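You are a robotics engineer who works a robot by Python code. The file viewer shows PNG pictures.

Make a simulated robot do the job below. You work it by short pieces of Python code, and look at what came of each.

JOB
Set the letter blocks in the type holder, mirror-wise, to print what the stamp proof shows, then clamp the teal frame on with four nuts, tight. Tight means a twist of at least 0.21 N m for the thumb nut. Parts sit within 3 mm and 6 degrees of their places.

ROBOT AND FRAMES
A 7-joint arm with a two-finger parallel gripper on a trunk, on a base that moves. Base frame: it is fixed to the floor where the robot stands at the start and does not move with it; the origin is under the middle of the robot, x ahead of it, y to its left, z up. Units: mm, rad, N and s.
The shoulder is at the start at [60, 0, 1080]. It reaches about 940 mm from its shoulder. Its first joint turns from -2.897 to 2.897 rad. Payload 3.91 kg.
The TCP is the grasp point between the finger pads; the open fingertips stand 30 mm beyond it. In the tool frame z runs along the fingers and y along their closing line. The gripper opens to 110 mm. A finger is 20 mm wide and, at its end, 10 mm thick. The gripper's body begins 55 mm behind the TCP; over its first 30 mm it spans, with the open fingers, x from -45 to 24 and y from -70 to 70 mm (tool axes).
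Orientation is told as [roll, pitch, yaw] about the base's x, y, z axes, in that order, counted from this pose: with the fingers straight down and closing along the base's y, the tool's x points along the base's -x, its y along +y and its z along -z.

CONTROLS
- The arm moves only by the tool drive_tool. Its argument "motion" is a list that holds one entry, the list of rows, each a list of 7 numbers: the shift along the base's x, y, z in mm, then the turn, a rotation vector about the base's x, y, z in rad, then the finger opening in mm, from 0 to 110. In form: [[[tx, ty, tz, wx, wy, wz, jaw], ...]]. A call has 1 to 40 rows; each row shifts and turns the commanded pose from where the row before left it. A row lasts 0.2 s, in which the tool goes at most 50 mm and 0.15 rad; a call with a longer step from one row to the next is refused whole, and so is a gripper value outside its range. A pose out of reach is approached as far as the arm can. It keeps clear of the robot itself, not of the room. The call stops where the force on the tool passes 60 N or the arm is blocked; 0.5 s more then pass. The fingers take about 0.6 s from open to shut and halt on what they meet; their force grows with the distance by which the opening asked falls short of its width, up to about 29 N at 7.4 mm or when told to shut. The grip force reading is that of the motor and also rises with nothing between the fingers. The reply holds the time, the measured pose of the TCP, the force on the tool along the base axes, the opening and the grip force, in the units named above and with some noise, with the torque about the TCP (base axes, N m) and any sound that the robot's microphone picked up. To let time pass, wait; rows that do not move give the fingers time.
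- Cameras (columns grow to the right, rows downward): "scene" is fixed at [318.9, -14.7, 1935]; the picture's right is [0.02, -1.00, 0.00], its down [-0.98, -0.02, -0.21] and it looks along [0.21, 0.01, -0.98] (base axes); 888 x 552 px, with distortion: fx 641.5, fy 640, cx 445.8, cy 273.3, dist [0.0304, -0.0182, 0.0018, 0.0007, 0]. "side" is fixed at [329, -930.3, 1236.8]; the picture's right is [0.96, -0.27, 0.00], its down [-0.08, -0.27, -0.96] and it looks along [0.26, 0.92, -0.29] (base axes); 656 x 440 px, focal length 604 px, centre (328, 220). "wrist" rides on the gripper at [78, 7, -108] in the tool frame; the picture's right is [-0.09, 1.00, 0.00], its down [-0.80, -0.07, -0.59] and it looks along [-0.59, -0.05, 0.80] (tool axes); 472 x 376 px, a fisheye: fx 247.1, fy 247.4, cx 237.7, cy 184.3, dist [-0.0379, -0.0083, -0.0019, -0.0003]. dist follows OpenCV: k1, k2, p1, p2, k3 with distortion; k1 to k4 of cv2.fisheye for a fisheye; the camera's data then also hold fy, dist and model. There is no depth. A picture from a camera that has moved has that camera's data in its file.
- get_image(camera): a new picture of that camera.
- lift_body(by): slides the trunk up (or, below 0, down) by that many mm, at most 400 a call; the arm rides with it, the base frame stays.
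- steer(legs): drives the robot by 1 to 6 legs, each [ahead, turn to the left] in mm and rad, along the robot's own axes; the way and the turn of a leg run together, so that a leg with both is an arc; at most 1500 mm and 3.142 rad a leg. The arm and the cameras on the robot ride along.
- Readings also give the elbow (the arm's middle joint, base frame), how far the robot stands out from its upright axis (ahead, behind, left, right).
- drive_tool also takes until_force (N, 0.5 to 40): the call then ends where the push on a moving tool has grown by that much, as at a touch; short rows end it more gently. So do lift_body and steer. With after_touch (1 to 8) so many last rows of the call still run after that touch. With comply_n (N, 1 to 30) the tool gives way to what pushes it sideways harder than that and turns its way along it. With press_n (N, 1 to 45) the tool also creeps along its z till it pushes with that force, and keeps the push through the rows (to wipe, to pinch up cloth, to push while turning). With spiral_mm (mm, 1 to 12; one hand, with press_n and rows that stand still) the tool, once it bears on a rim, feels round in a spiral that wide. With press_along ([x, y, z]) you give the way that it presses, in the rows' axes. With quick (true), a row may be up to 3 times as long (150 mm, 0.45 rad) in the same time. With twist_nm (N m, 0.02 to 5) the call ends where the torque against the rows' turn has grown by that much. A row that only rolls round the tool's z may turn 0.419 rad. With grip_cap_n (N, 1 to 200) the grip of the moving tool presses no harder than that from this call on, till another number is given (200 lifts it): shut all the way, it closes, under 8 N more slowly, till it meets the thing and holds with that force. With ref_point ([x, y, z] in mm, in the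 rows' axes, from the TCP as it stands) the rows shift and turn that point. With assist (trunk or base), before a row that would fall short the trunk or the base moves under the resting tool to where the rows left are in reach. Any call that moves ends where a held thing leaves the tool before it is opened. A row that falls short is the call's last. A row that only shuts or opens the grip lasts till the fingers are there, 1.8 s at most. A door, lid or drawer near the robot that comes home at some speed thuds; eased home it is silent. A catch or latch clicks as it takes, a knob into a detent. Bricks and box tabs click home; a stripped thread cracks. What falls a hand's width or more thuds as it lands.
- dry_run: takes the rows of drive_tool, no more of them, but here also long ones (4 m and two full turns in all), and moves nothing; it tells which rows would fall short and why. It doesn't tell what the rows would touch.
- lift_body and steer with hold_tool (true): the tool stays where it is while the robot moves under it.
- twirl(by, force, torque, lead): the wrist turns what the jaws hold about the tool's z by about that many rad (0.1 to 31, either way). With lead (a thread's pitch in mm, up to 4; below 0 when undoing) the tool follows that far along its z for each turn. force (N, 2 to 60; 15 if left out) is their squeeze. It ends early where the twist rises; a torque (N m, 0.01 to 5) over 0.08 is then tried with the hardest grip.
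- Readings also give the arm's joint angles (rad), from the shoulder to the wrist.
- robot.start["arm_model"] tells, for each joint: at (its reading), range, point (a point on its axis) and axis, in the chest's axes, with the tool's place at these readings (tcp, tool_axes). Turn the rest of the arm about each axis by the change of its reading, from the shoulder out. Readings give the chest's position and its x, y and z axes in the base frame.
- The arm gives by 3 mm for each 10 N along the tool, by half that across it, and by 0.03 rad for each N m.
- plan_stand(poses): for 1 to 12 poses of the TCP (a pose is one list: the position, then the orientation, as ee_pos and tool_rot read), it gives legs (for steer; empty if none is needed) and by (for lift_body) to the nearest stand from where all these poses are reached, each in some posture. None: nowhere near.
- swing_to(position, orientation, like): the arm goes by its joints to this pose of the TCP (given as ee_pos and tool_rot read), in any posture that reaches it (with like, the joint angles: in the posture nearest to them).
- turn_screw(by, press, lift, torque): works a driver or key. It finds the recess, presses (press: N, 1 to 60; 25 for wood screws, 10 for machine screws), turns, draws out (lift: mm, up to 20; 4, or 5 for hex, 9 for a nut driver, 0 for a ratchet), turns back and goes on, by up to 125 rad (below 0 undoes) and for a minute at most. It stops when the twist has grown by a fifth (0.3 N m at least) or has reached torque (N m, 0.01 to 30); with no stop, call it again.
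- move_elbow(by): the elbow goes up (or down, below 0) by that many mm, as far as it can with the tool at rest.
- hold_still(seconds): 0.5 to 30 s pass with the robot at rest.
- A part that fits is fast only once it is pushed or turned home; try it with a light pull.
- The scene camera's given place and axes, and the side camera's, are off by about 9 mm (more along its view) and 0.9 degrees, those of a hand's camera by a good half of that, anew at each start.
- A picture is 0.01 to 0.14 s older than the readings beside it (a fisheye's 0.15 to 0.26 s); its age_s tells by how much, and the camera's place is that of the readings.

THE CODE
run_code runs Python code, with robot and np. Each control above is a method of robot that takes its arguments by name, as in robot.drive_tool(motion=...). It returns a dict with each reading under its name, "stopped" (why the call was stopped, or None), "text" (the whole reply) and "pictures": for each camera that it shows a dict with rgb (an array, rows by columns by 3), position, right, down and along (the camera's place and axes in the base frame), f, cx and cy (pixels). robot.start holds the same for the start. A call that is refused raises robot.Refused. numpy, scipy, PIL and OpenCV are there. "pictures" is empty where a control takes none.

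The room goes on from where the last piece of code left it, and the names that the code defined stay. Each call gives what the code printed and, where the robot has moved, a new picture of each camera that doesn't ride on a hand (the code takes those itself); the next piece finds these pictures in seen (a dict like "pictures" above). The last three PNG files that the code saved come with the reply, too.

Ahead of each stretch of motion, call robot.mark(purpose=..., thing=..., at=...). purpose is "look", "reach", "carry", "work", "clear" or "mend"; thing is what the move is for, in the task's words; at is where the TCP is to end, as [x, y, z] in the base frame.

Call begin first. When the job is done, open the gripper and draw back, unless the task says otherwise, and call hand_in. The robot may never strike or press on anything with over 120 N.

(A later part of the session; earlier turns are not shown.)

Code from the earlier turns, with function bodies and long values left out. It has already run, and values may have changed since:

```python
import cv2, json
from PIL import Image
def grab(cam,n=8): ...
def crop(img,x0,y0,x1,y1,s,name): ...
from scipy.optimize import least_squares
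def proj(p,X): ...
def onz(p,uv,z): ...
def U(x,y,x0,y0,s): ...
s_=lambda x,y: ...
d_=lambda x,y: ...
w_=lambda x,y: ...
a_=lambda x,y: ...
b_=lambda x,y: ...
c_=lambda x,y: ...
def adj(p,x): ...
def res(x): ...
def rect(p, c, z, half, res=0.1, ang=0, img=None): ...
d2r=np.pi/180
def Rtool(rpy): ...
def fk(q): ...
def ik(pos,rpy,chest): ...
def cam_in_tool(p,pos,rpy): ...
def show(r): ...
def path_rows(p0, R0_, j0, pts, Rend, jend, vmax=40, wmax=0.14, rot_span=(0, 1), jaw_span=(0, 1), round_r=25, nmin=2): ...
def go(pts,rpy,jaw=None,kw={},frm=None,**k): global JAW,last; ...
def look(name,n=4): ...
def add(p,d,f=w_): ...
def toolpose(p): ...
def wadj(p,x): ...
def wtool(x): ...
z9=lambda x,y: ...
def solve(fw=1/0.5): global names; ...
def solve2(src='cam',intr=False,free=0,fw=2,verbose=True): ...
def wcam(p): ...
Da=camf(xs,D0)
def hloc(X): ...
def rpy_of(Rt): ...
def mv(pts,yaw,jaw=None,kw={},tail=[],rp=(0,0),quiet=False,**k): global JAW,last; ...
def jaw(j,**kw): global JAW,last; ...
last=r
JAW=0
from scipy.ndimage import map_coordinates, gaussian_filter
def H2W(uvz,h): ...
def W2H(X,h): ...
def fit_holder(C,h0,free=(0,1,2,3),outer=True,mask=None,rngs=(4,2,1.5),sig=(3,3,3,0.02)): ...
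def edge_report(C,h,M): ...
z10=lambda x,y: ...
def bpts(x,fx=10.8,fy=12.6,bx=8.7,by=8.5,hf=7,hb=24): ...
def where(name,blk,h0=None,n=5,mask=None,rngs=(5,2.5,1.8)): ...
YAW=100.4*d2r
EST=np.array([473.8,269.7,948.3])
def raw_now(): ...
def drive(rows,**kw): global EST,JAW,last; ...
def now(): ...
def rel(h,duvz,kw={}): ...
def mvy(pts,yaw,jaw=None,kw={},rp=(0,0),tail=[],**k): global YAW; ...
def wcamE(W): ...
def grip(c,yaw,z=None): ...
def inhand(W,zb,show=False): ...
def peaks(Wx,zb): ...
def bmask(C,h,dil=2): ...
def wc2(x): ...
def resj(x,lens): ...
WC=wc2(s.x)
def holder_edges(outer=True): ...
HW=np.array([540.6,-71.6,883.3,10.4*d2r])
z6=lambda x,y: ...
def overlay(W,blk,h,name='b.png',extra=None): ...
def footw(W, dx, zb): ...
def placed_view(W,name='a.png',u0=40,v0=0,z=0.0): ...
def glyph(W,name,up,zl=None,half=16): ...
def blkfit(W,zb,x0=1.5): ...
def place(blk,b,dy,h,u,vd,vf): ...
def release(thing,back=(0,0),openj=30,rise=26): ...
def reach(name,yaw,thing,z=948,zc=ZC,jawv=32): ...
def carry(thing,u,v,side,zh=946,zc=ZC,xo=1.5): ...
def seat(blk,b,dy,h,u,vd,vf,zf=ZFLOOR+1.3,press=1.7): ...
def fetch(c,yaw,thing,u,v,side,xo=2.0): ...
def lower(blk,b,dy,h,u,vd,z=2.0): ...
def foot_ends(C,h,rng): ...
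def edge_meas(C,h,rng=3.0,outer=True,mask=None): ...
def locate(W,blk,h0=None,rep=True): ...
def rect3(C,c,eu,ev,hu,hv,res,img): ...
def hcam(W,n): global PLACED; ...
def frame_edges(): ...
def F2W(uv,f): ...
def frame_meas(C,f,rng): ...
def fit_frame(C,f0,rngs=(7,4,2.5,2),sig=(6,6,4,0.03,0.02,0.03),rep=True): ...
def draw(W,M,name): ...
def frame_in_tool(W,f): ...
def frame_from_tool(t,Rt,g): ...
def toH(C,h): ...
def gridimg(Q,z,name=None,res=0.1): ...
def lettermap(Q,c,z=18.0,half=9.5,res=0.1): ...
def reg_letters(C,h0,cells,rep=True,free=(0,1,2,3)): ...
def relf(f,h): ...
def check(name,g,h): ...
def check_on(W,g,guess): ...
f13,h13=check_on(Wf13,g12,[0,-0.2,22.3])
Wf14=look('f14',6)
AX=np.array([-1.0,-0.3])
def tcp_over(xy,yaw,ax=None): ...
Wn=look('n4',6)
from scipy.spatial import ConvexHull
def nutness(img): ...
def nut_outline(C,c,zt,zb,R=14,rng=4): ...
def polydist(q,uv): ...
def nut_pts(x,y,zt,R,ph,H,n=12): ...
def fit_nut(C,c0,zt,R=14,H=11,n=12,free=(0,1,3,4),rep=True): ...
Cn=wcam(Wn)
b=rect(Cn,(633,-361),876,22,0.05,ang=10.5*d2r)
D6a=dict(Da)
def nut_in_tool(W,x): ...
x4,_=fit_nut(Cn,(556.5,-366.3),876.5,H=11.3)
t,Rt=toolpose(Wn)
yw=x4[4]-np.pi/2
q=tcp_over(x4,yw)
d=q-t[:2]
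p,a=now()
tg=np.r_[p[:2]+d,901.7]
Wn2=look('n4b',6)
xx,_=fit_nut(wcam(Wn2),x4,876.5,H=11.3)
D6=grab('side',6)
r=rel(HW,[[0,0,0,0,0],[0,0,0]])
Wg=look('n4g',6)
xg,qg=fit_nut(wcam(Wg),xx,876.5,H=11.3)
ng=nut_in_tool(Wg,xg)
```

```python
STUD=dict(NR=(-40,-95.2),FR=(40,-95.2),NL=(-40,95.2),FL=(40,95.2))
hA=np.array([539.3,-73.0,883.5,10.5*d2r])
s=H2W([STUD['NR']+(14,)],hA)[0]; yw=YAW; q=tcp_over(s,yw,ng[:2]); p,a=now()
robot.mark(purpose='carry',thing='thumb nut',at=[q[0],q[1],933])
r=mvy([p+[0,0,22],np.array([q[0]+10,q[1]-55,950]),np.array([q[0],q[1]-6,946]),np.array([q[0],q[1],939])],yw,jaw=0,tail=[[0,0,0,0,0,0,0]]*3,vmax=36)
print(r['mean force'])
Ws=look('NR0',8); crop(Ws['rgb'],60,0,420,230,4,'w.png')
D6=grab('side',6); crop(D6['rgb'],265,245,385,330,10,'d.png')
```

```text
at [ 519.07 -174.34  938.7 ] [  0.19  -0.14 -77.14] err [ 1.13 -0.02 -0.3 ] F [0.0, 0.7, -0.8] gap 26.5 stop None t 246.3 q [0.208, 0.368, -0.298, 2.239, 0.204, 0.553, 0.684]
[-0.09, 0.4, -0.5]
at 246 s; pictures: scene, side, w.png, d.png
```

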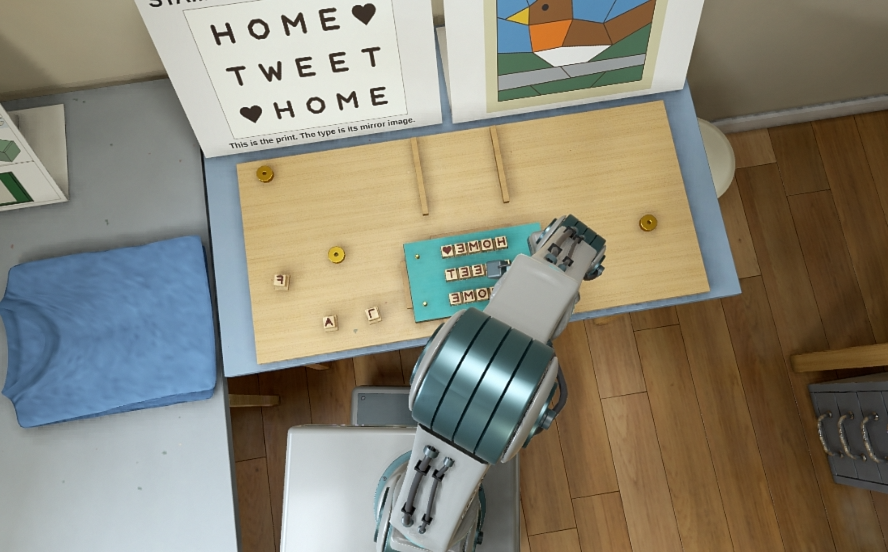

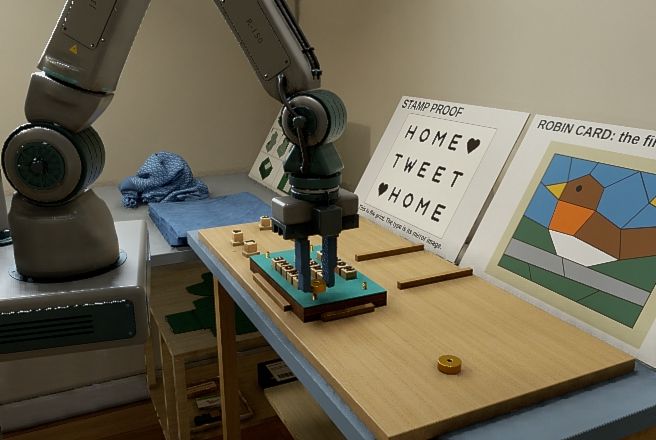

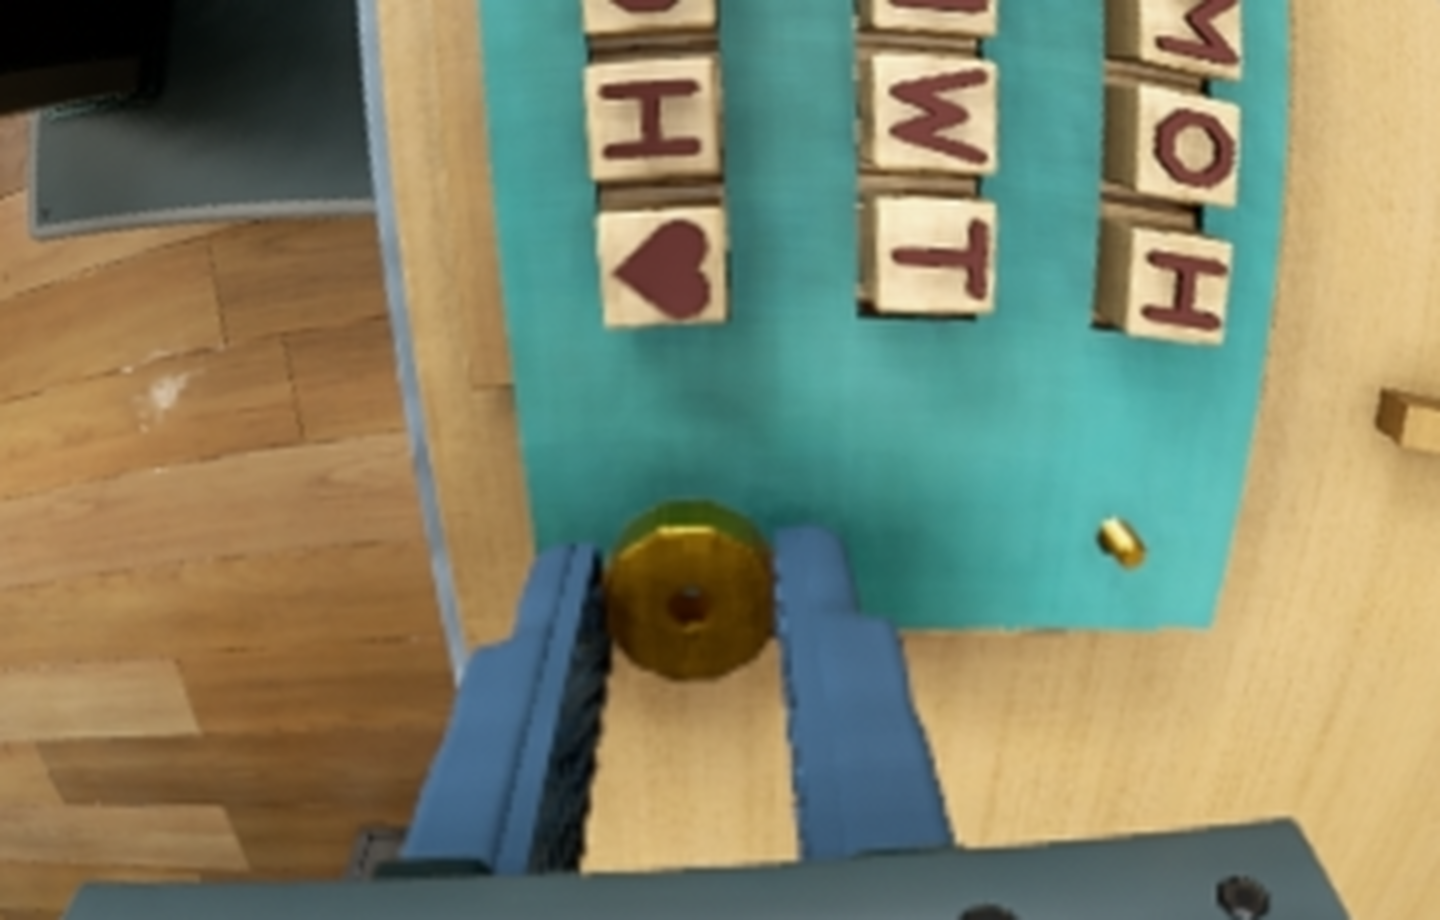

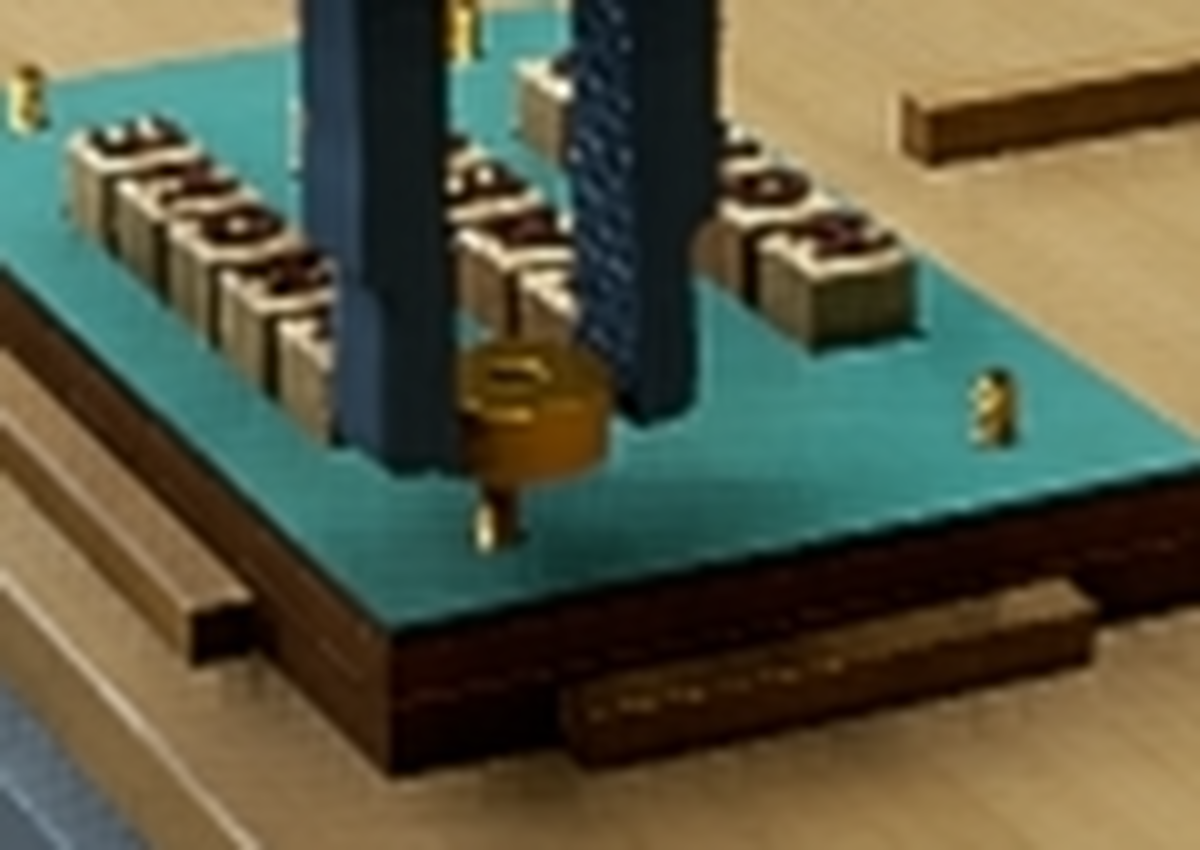

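```python
def outer_frame_fit(C,f0,free=(0,1,2,5)):
    f=np.array(f0,float); fr=list(free)
    for rng in(6,3,2):
        M=[m for m in frame_meas(C,f,rng) if m[3]>=12]; Pp=np.array([m[0] for m in M]); q=np.array([m[1] for m in M]); N=np.array([m[2] for m in M])
        def g(x):
            y=f.copy(); y[fr]=x; return np.r_[((proj(C,F2W(Pp,y))-q)*N).sum(1)/0.25,(y[2]-f0[2])/1.0]
        s=least_squares(g,f[fr],loss='soft_l1',x_scale=np.array([1,1,1,.01,.01,.01])[fr]); f[fr]=s.x
    o={}
    for m,e in zip(M,s.fun): o.setdefault(m[3],[]).append(-e*0.25)
    print('  frame',f[:3].round(2),round(f[5]/d2r,2),{k:(len(v),round(float(np.median(v)),2)) for k,v in o.items()})
    return f
Cs=wcam(Ws); fo=outer_frame_fit(Cs,np.r_[hA[:2],886.5,0,0,hA[3]]); hf=np.r_[fo[:2],fo[2]-3,fo[5]]
cellsR=[(40,-21),(40,-45),(0,-21),(0,-44),(-40,-22),(40,1)]
hl=reg_letters(Cs,hf,cellsR)
t,Rt=toolpose(Ws); nw=t+Rt@(ng+[0,0,11.3])
for h in(hf,hl): print('nut bottom in holder',W2H(nw,h)[0].round(2))
Q=toH(Cs,hl); ims=[]
for z in(3,13.5):
    im=rect(Q,(40,-95.2),z,12,0.04).copy(); cv2.circle(im,(300,300),int(2.75/0.04),(255,0,0),1); ims.append(im)
Q2=toH(wcam(Wf14),h13)
for st in('FR','NR'):
  for z in(3,13.5):
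    im=rect(Q2,STUD[st],z,12,0.04).copy(); cv2.circle(im,(300,300),int(2.75/0.04),(255,0,0),1); ims.append(im)
Image.fromarray(np.vstack([np.hstack(ims[0::2]),np.hstack(ims[1::2])])).save('a.png')
```

```text
frame [539.57 -74.02 888.08] 10.62 {12: (61, -0.01), 13: (47, 0.01), 15: (32, -0.03)}
holder [539.6  -73.12 883.68] 10.5 [((40, -21), [-0.09, -0.06]), ((40, -45), [0.08, -0.02]), ((0, -21), [0.07, 0.02]), ((0, -44), [-0.08, 0.04]), ((-40, -22), [0.02, -0.03]), ((40, 1), [-0.01, 0.04])]
nut bottom in holder [-37.78 -94.97  17.54]
nut bottom in holder [-37.79 -95.92  18.94]
at 246 s; pictures: a.png
```

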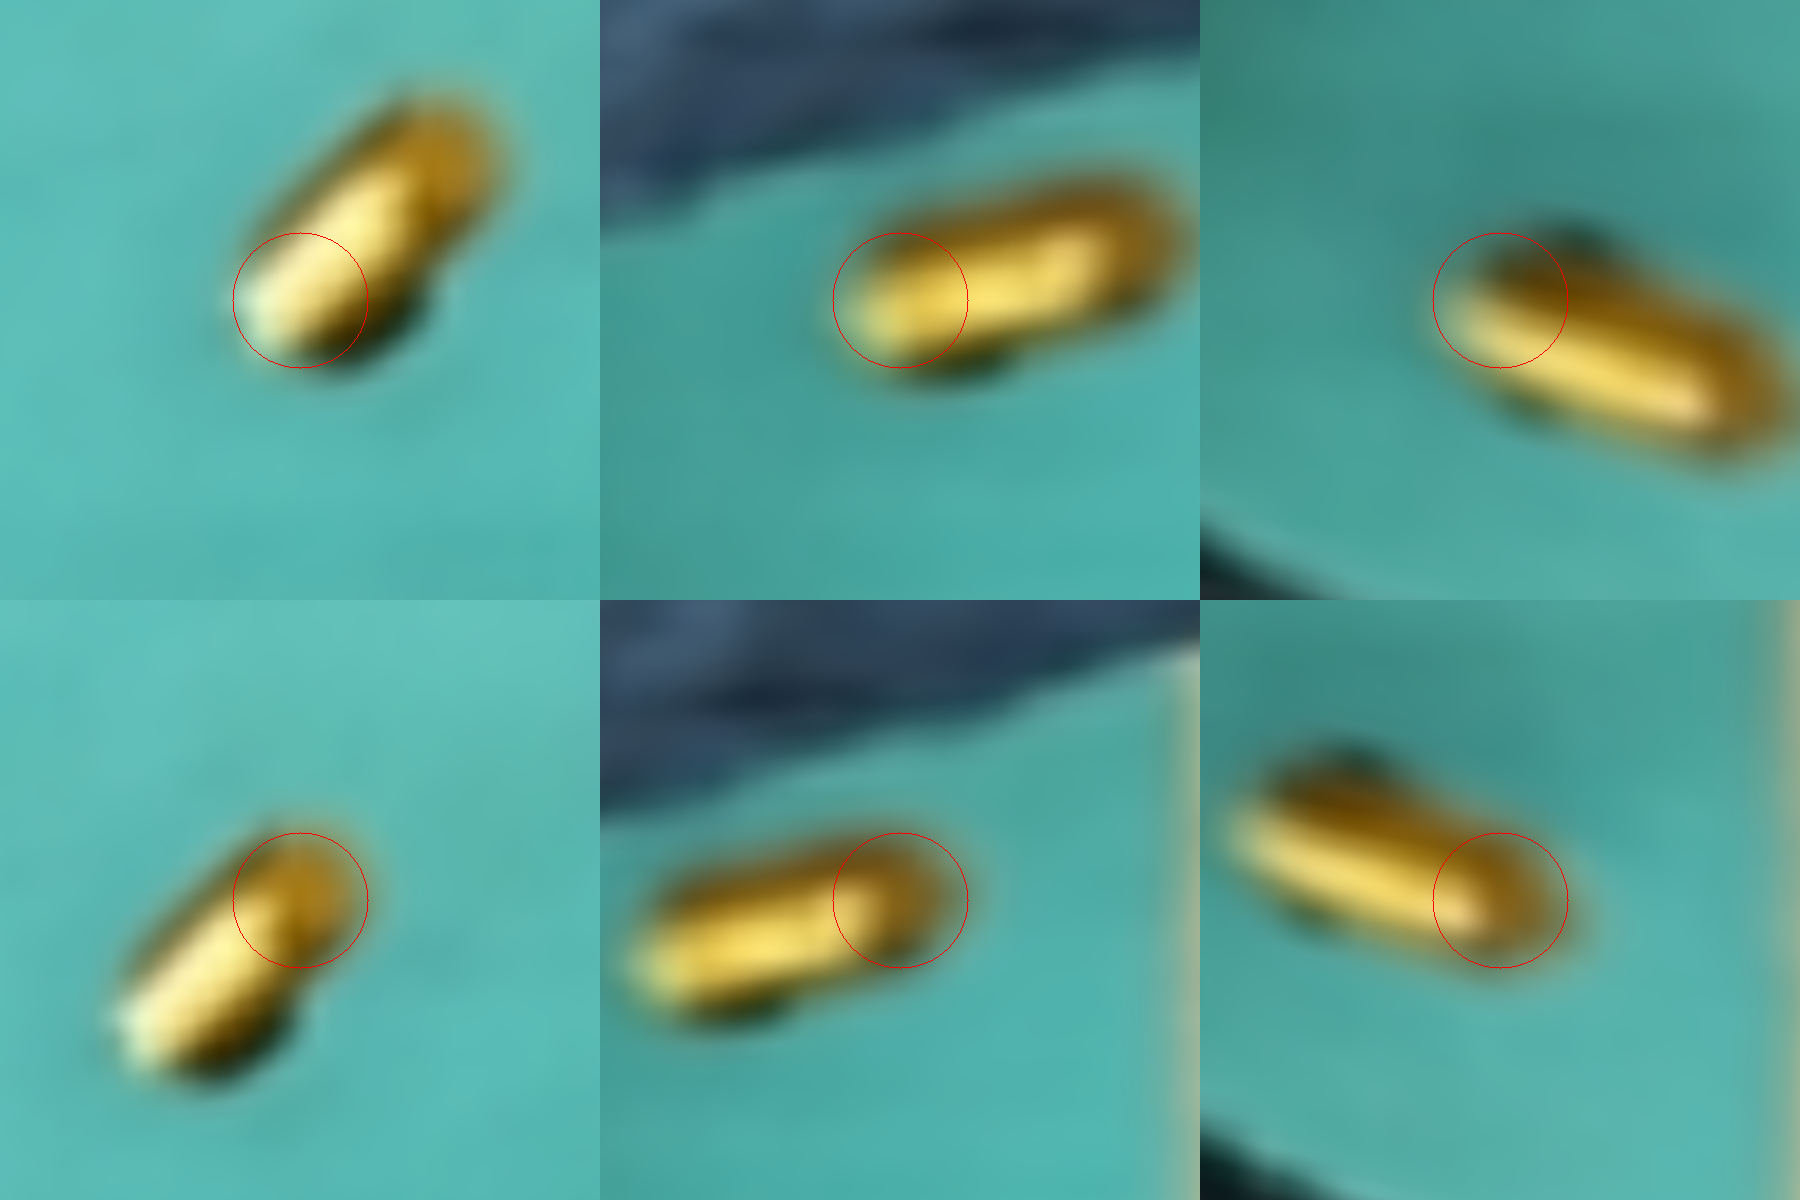

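```python
r=rel(HW,[[-1.4,0.4,-1],[-0.9,0.25,-1.5],[0,0,-1.2],[0,0,-1.2],[0,0,-1.2],[0,0,-1.2],[0,0,-1.2],[0,0,-1.2],[0,0,0],[0,0,0],[0,0,0]],dict(until_force=3))
print(r['text'])
def where(name,cells_,nt,h0,n=8):
    W=look(name,n); C=wcam(W); fo=outer_frame_fit(C,np.r_[h0[:2],h0[2]+3,0,0,h0[3]]); hf=np.r_[fo[:2],fo[2]-3,fo[5]]
    try: hl=reg_letters(C,hf+[0,0.5,-1,0],cells_,rep=False)
    except Exception as e: print('no letters'); hl=hf
    t,Rt=toolpose(W); nw=t+Rt@(nt+[0,0,11.3]); b=W2H(nw,hl)[0]
    print('  holder',hl[:3].round(2),round(hl[3]/d2r,2),'nut bottom: by letters',b.round(2),'by frame',W2H(nw,hf)[0].round(2),'tcp',W2H(t,hl)[0].round(2)); return W,hl,b
Ws1,hl1,b=where('NR1',cellsR,ng,hl); crop(Ws1['rgb'],150,70,330,230,6,'w.png')
D6=grab('side',6); crop(D6['rgb'],265,245,385,330,10,'d.png')
```

```text
tcp(uvz) [-41.39 -96.32  49.74] [  0.22  -0.07 -77.38] Fuvz [ 1.   0.3 -1.6] gap 26.5 stop stopped in row 7: the force on the tool  t 248.3
clock: 248.3
ee_pos: [517.9, -173.1, 933.4]
tool_rot: [0.003, 0.0, -1.351]
contact_force: [0.9, 0.5, -1.6]
ft_torque: [0.04, -0.03, -0.02]
finger_gap: 26.5
grip_force: 29.0
joint angles: [0.216, 0.375, -0.295, 2.25, 0.213, 0.536, 0.675]
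elbow: [345.1, -48.2, 1420.0]
joints allow a turn about the tool's z of: [3.142, -4.887]
trunk travel left (down, up): [-525.0, 85.0]
robot x, y, heading: [115.6, 0.6, -0.002]
stands out: [458.0, 250.0, 258.0, 258.0]
chest position: [118.9, 0.1, 1078.2]
chest axes: [[1.0, 0.0001, -0.0002], [-0.0001, 1.0, 0.0], [0.0002, 0.0, 1.0]]
stopped in row 7: the force on the tool changed by as much as was asked; the commanded pose now lies on the row's line, as far along as the tool got
  frame [538.95 -73.91 886.67] 10.43 {12: (62, -0.01), 13: (46, -0.01), 15: (33, 0.02)}
  holder [539.03 -73.06 882.16] 10.36 nut bottom: by letters [-40.61 -95.34  14.25] by frame [-40.48 -94.47  12.74] tcp [-40.25 -95.79  50.51]
at 248 s; pictures: scene, side, w.png, d.png
```

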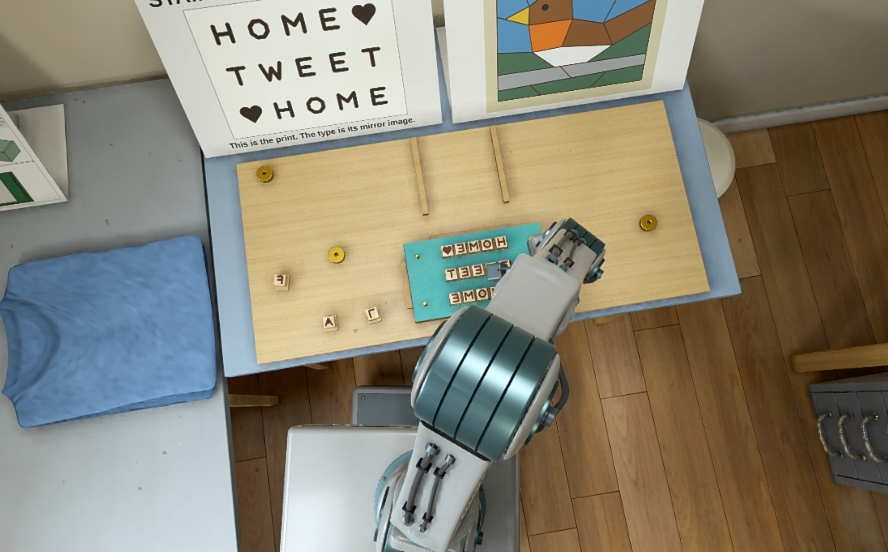

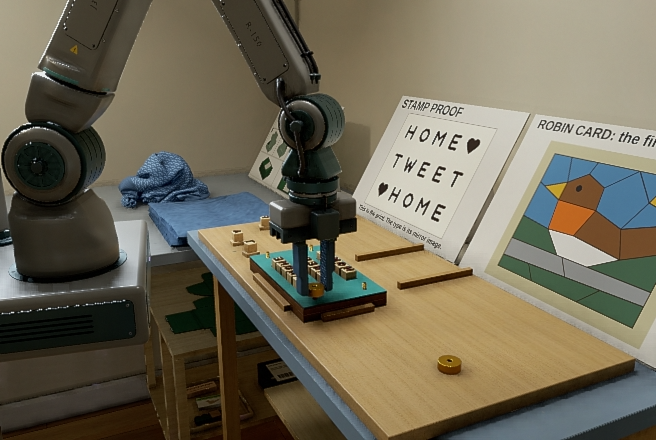

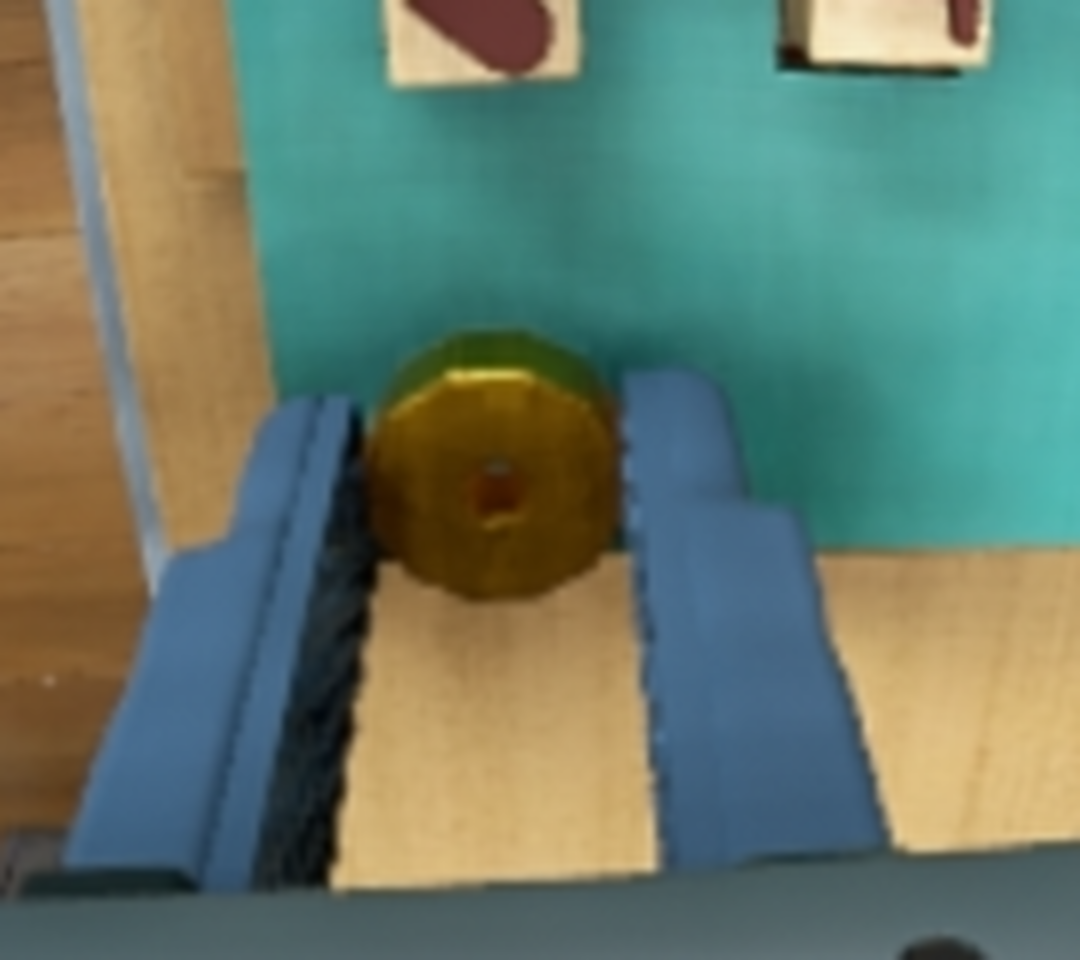

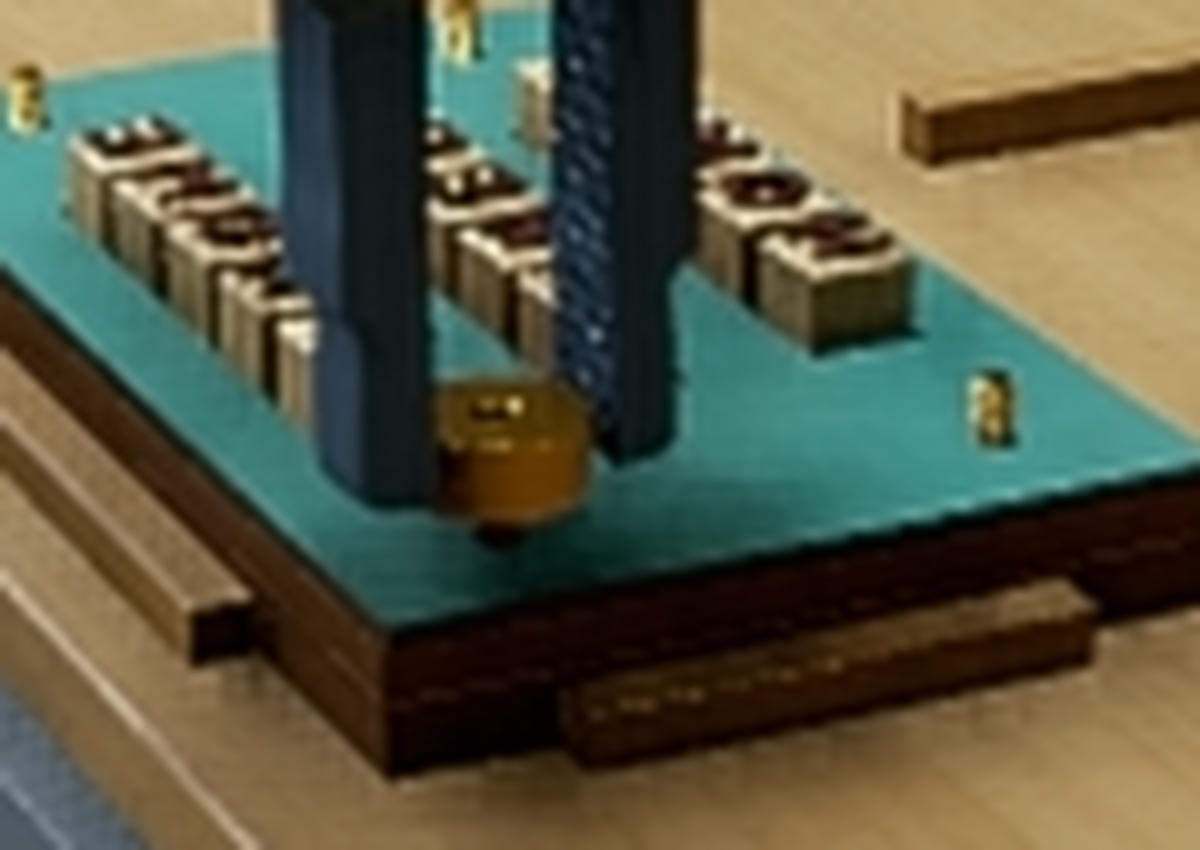

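```python
p,a=now(); robot.mark(purpose='work',thing='thumb nut',at=[p[0],p[1],923])
rp=Rtool(a)@np.r_[ng[:2]-AX,0]*0.85; print(rp)
r=drive([[0,0,0,0,0,-0.145,0]]*20+[[0,0,0,0,0,0,0]]*2,press_n=3,twist_nm=0.12,ref_point=[float(rp[0]),float(rp[1]),0.0])
print(r['text']); YAW=YAW-2.9
Wt=look('NR2',6); crop(Wt['rgb'],60,0,420,230,3,'w.png')
D7=grab('side',6); crop(D7['rgb'],265,245,385,330,10,'d.png')
```

```text
[-0.45967655  1.24839033 -0.00234387]
clock: 252.8
ee_pos: [515.5, -171.5, 929.2]
tool_rot: [-0.004, 0.004, 2.028]
contact_force: [2.7, 0.4, 3.4]
mean force: [3.35, 0.65, 3.1]
ft_torque: [0.0, -0.01, 0.02]
finger_gap: 26.5
grip_force: 28.9
joint angles: [-0.368, 0.6, -1.009, 2.258, 0.826, 0.71, 3.019]
elbow: [407.5, 55.5, 1380.6]
joints allow a turn about the tool's z of: [0.349, -6.283]
trunk travel left (down, up): [-525.0, 85.0]
robot x, y, heading: [115.6, 0.6, -0.002]
stands out: [458.0, 250.0, 258.0, 271.0]
chest position: [118.9, 0.3, 1078.3]
chest axes: [[1.0, 0.0001, -0.0002], [-0.0001, 1.0, -0.0002], [0.0002, 0.0002, 1.0]]
at 253 s; pictures: scene, side, w.png, d.png
```

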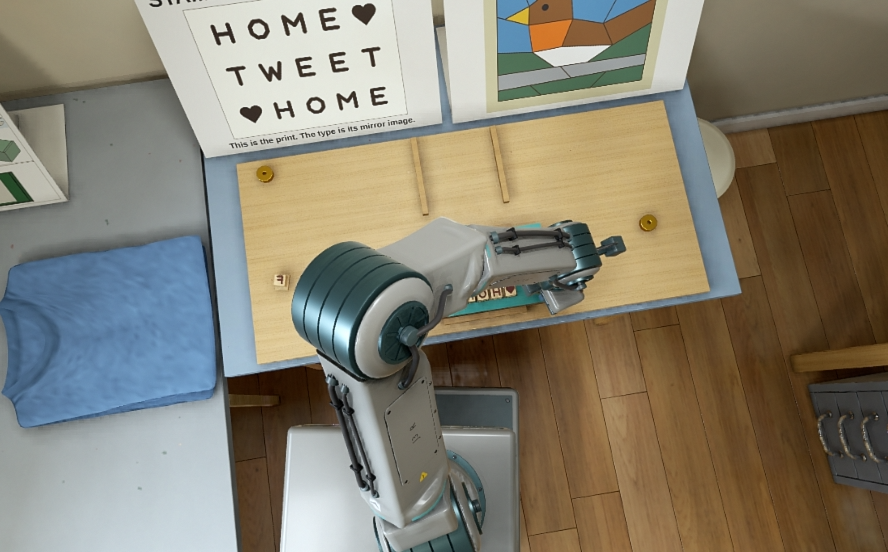

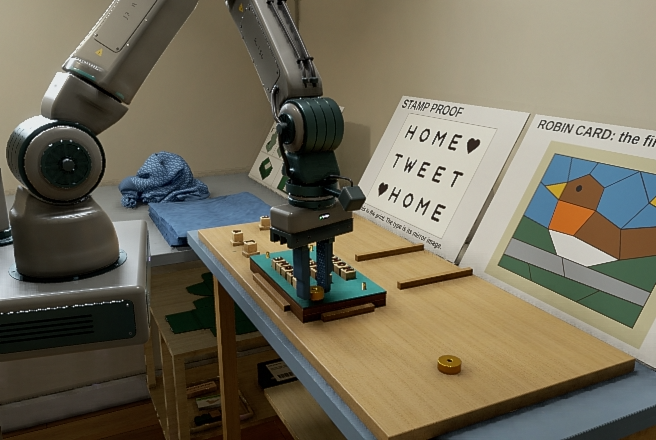

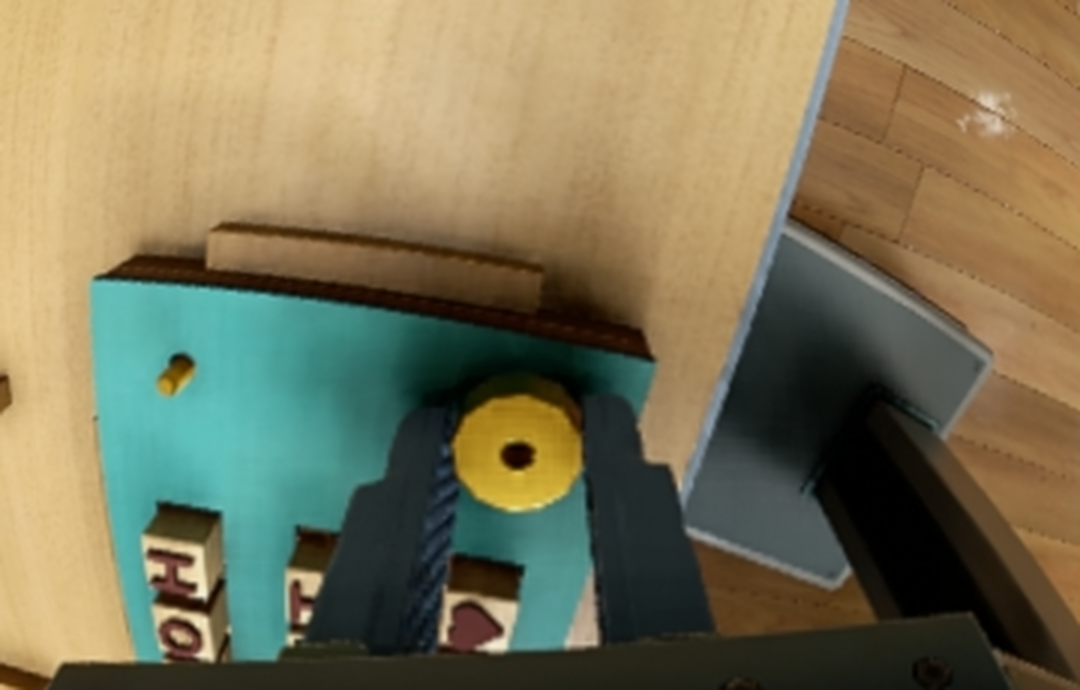

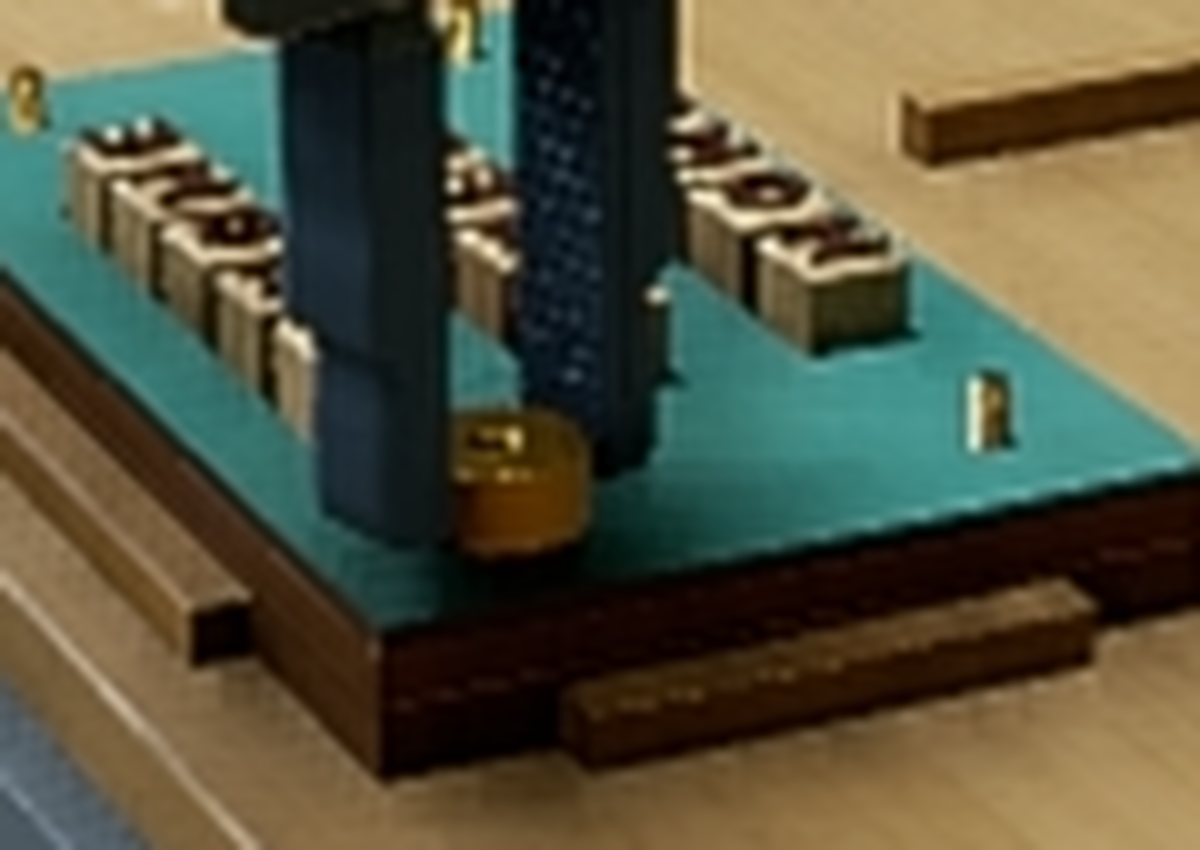

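```python
rows=[[0,0,0,0,0,0,35],[1.0,-1.1,0,0,0,0,35]]+[[0,0,0,0,0,2.618/7,35]]*7+[[0,0,0,0,0,0,35]]*2
r=drive(rows); YAW=now()[1][2]; print(r['text'])
Ws3,hl3,b=where('NR3',cellsR,np.r_[AX,25],hl); crop(Ws3['rgb'],150,70,330,230,6,'w.png')
D8=grab('side',8); crop(D8['rgb'],265,245,385,330,10,'d.png')
```

```text
clock: 255.8
ee_pos: [515.3, -172.3, 928.9]
tool_rot: [0.002, -0.003, -1.63]
contact_force: [0.6, -0.4, -1.0]
mean force: [0.04, 0.12, 0.1]
ft_torque: [-0.02, -0.02, -0.02]
finger_gap: 35.3
grip_force: 0.1
joint angles: [0.105, 0.398, -0.421, 2.257, 0.309, 0.536, 0.867]
elbow: [350.2, -35.4, 1414.9]
joints allow a turn about the tool's z of: [2.967, -5.236]
trunk travel left (down, up): [-525.0, 85.0]
robot x, y, heading: [115.6, 0.6, -0.002]
stands out: [457.0, 250.0, 258.0, 258.0]
chest position: [118.8, 0.2, 1078.0]
chest axes: [[1.0, 0.0, -0.0002], [0.0, 1.0, -0.0001], [0.0002, 0.0001, 1.0]]
  frame [537.35 -72.37 888.29] 10.7 {12: (45, 0.01), 13: (52, 0.0), 15: (37, 0.03)}
  holder [537.47 -71.88 883.49] 10.54 nut bottom: by letters [-41.26 -96.65   9.35] by frame [-41.3  -96.08   7.55] tcp [-40.79 -95.61  45.65]
at 256 s; pictures: scene, side, w.png, d.png
```

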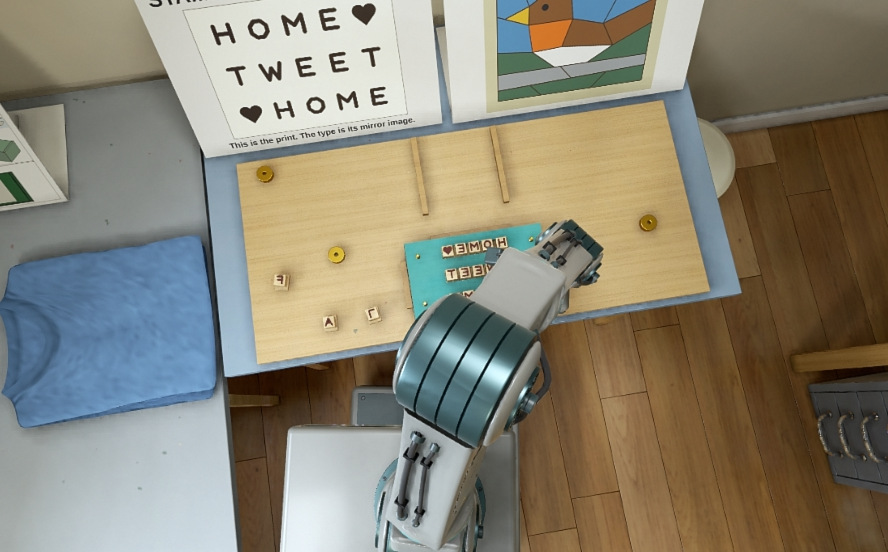

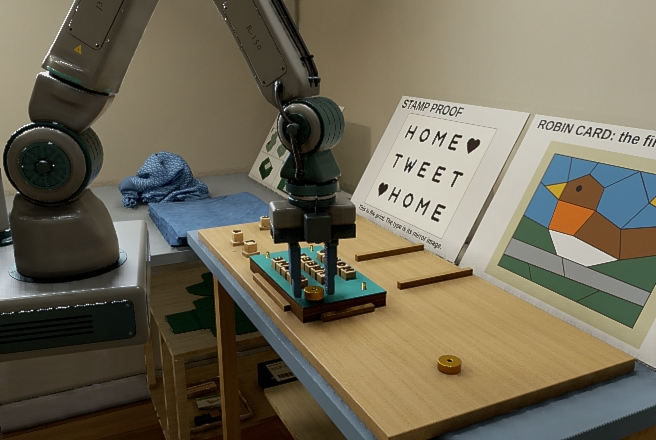

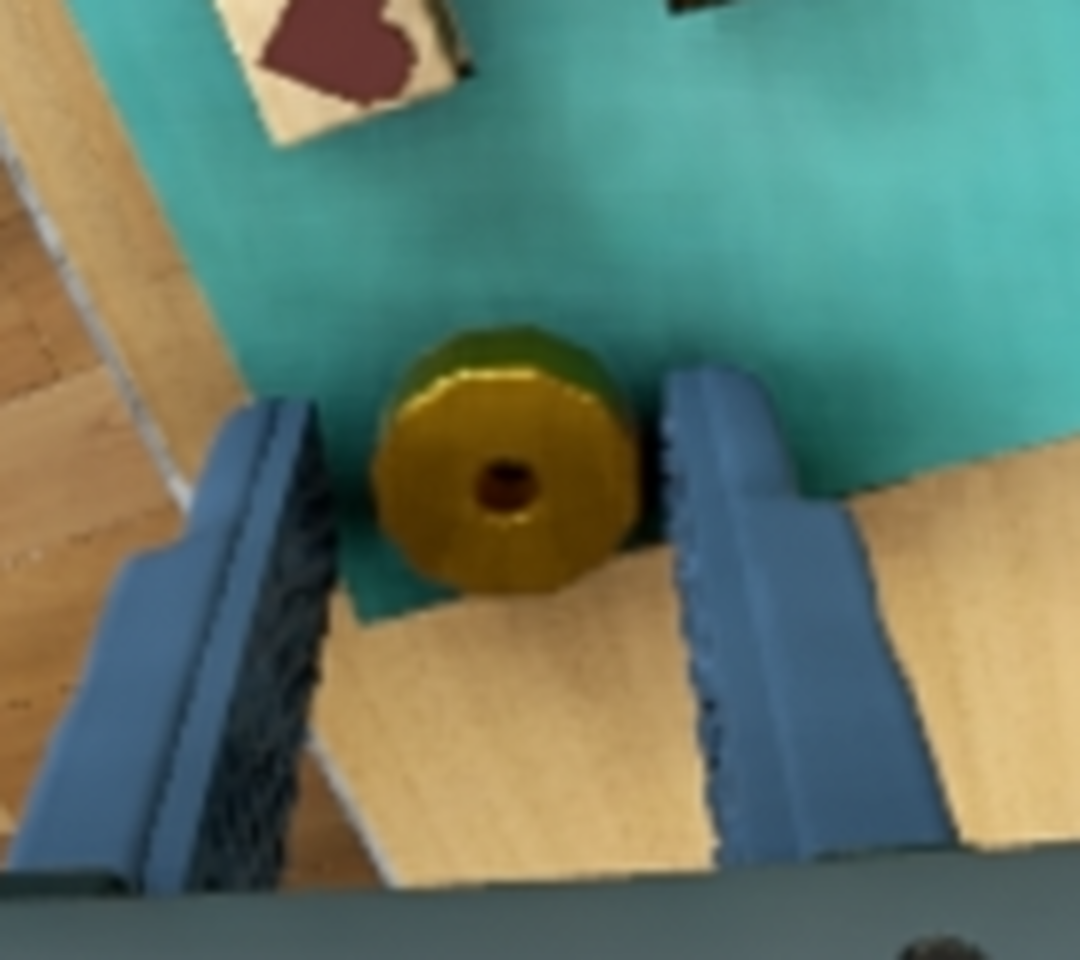

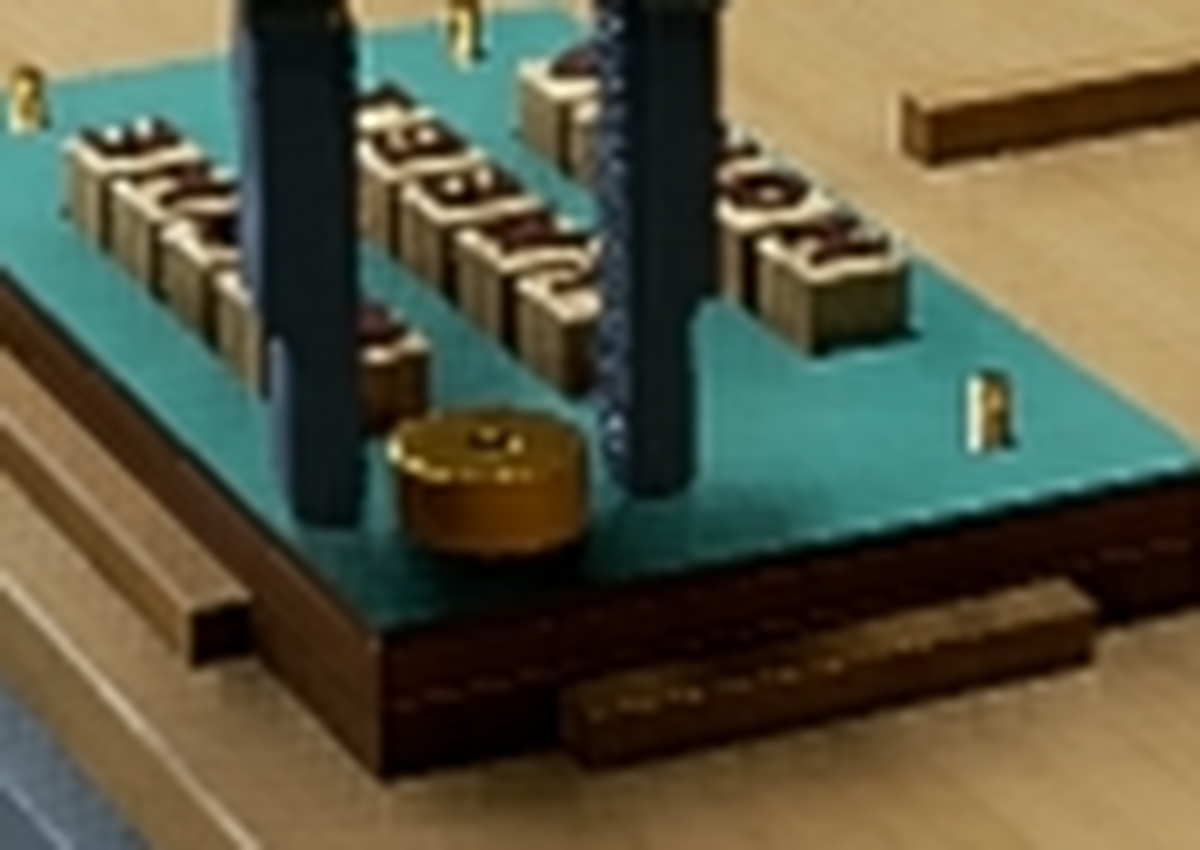

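```python
def twirl(**kw):
    global last,EST,JAW,YAW
    r=robot.twirl(**kw); last=r; EST,a=raw_now(); YAW=a[2]; JAW=r['finger_gap']; print(r['text']); return r
r=rel(HW,[[1.1,1.1,0]])
r=twirl(by=6.28,force=15,torque=0.3,lead=1.25)
Wt=look('NR4',6); crop(Wt['rgb'],150,70,330,230,6,'w.png')
D9=grab('side',8); crop(D9['rgb'],265,245,385,330,10,'d.png')
```

```text
tcp(uvz) [-41.6  -93.83  46.17] [  0.03  -0.17 -93.67] Fuvz [-0.3  0.5  0.3] gap 35.3 stop  t 256.4
clock: 281.7
ee_pos: [516.5, -172.0, 927.4]
tool_rot: [-0.007, -0.003, -1.634]
contact_force: [0.6, -0.1, -0.4]
mean force: [0.17, -0.36, 0.25]
ft_torque: [0.03, 0.0, 0.01]
finger_gap: 41.9
grip_force: 0.0
joint angles: [0.08, 0.412, -0.445, 2.246, 0.325, 0.548, 0.86]
elbow: [360.3, -31.1, 1413.7]
trunk travel left (down, up): [-524.0, 86.0]
robot x, y, heading: [115.6, 0.6, -0.002]
stands out: [460.0, 250.0, 258.0, 258.0]
chest position: [118.7, 0.1, 1078.0]
chest axes: [[1.0, 0.0001, 0.0], [-0.0001, 1.0, 0.0], [0.0, 0.0, 1.0]]
fingers rolled: 6.283
strokes: 4
at 282 s; pictures: scene, side, w.png, d.png
```

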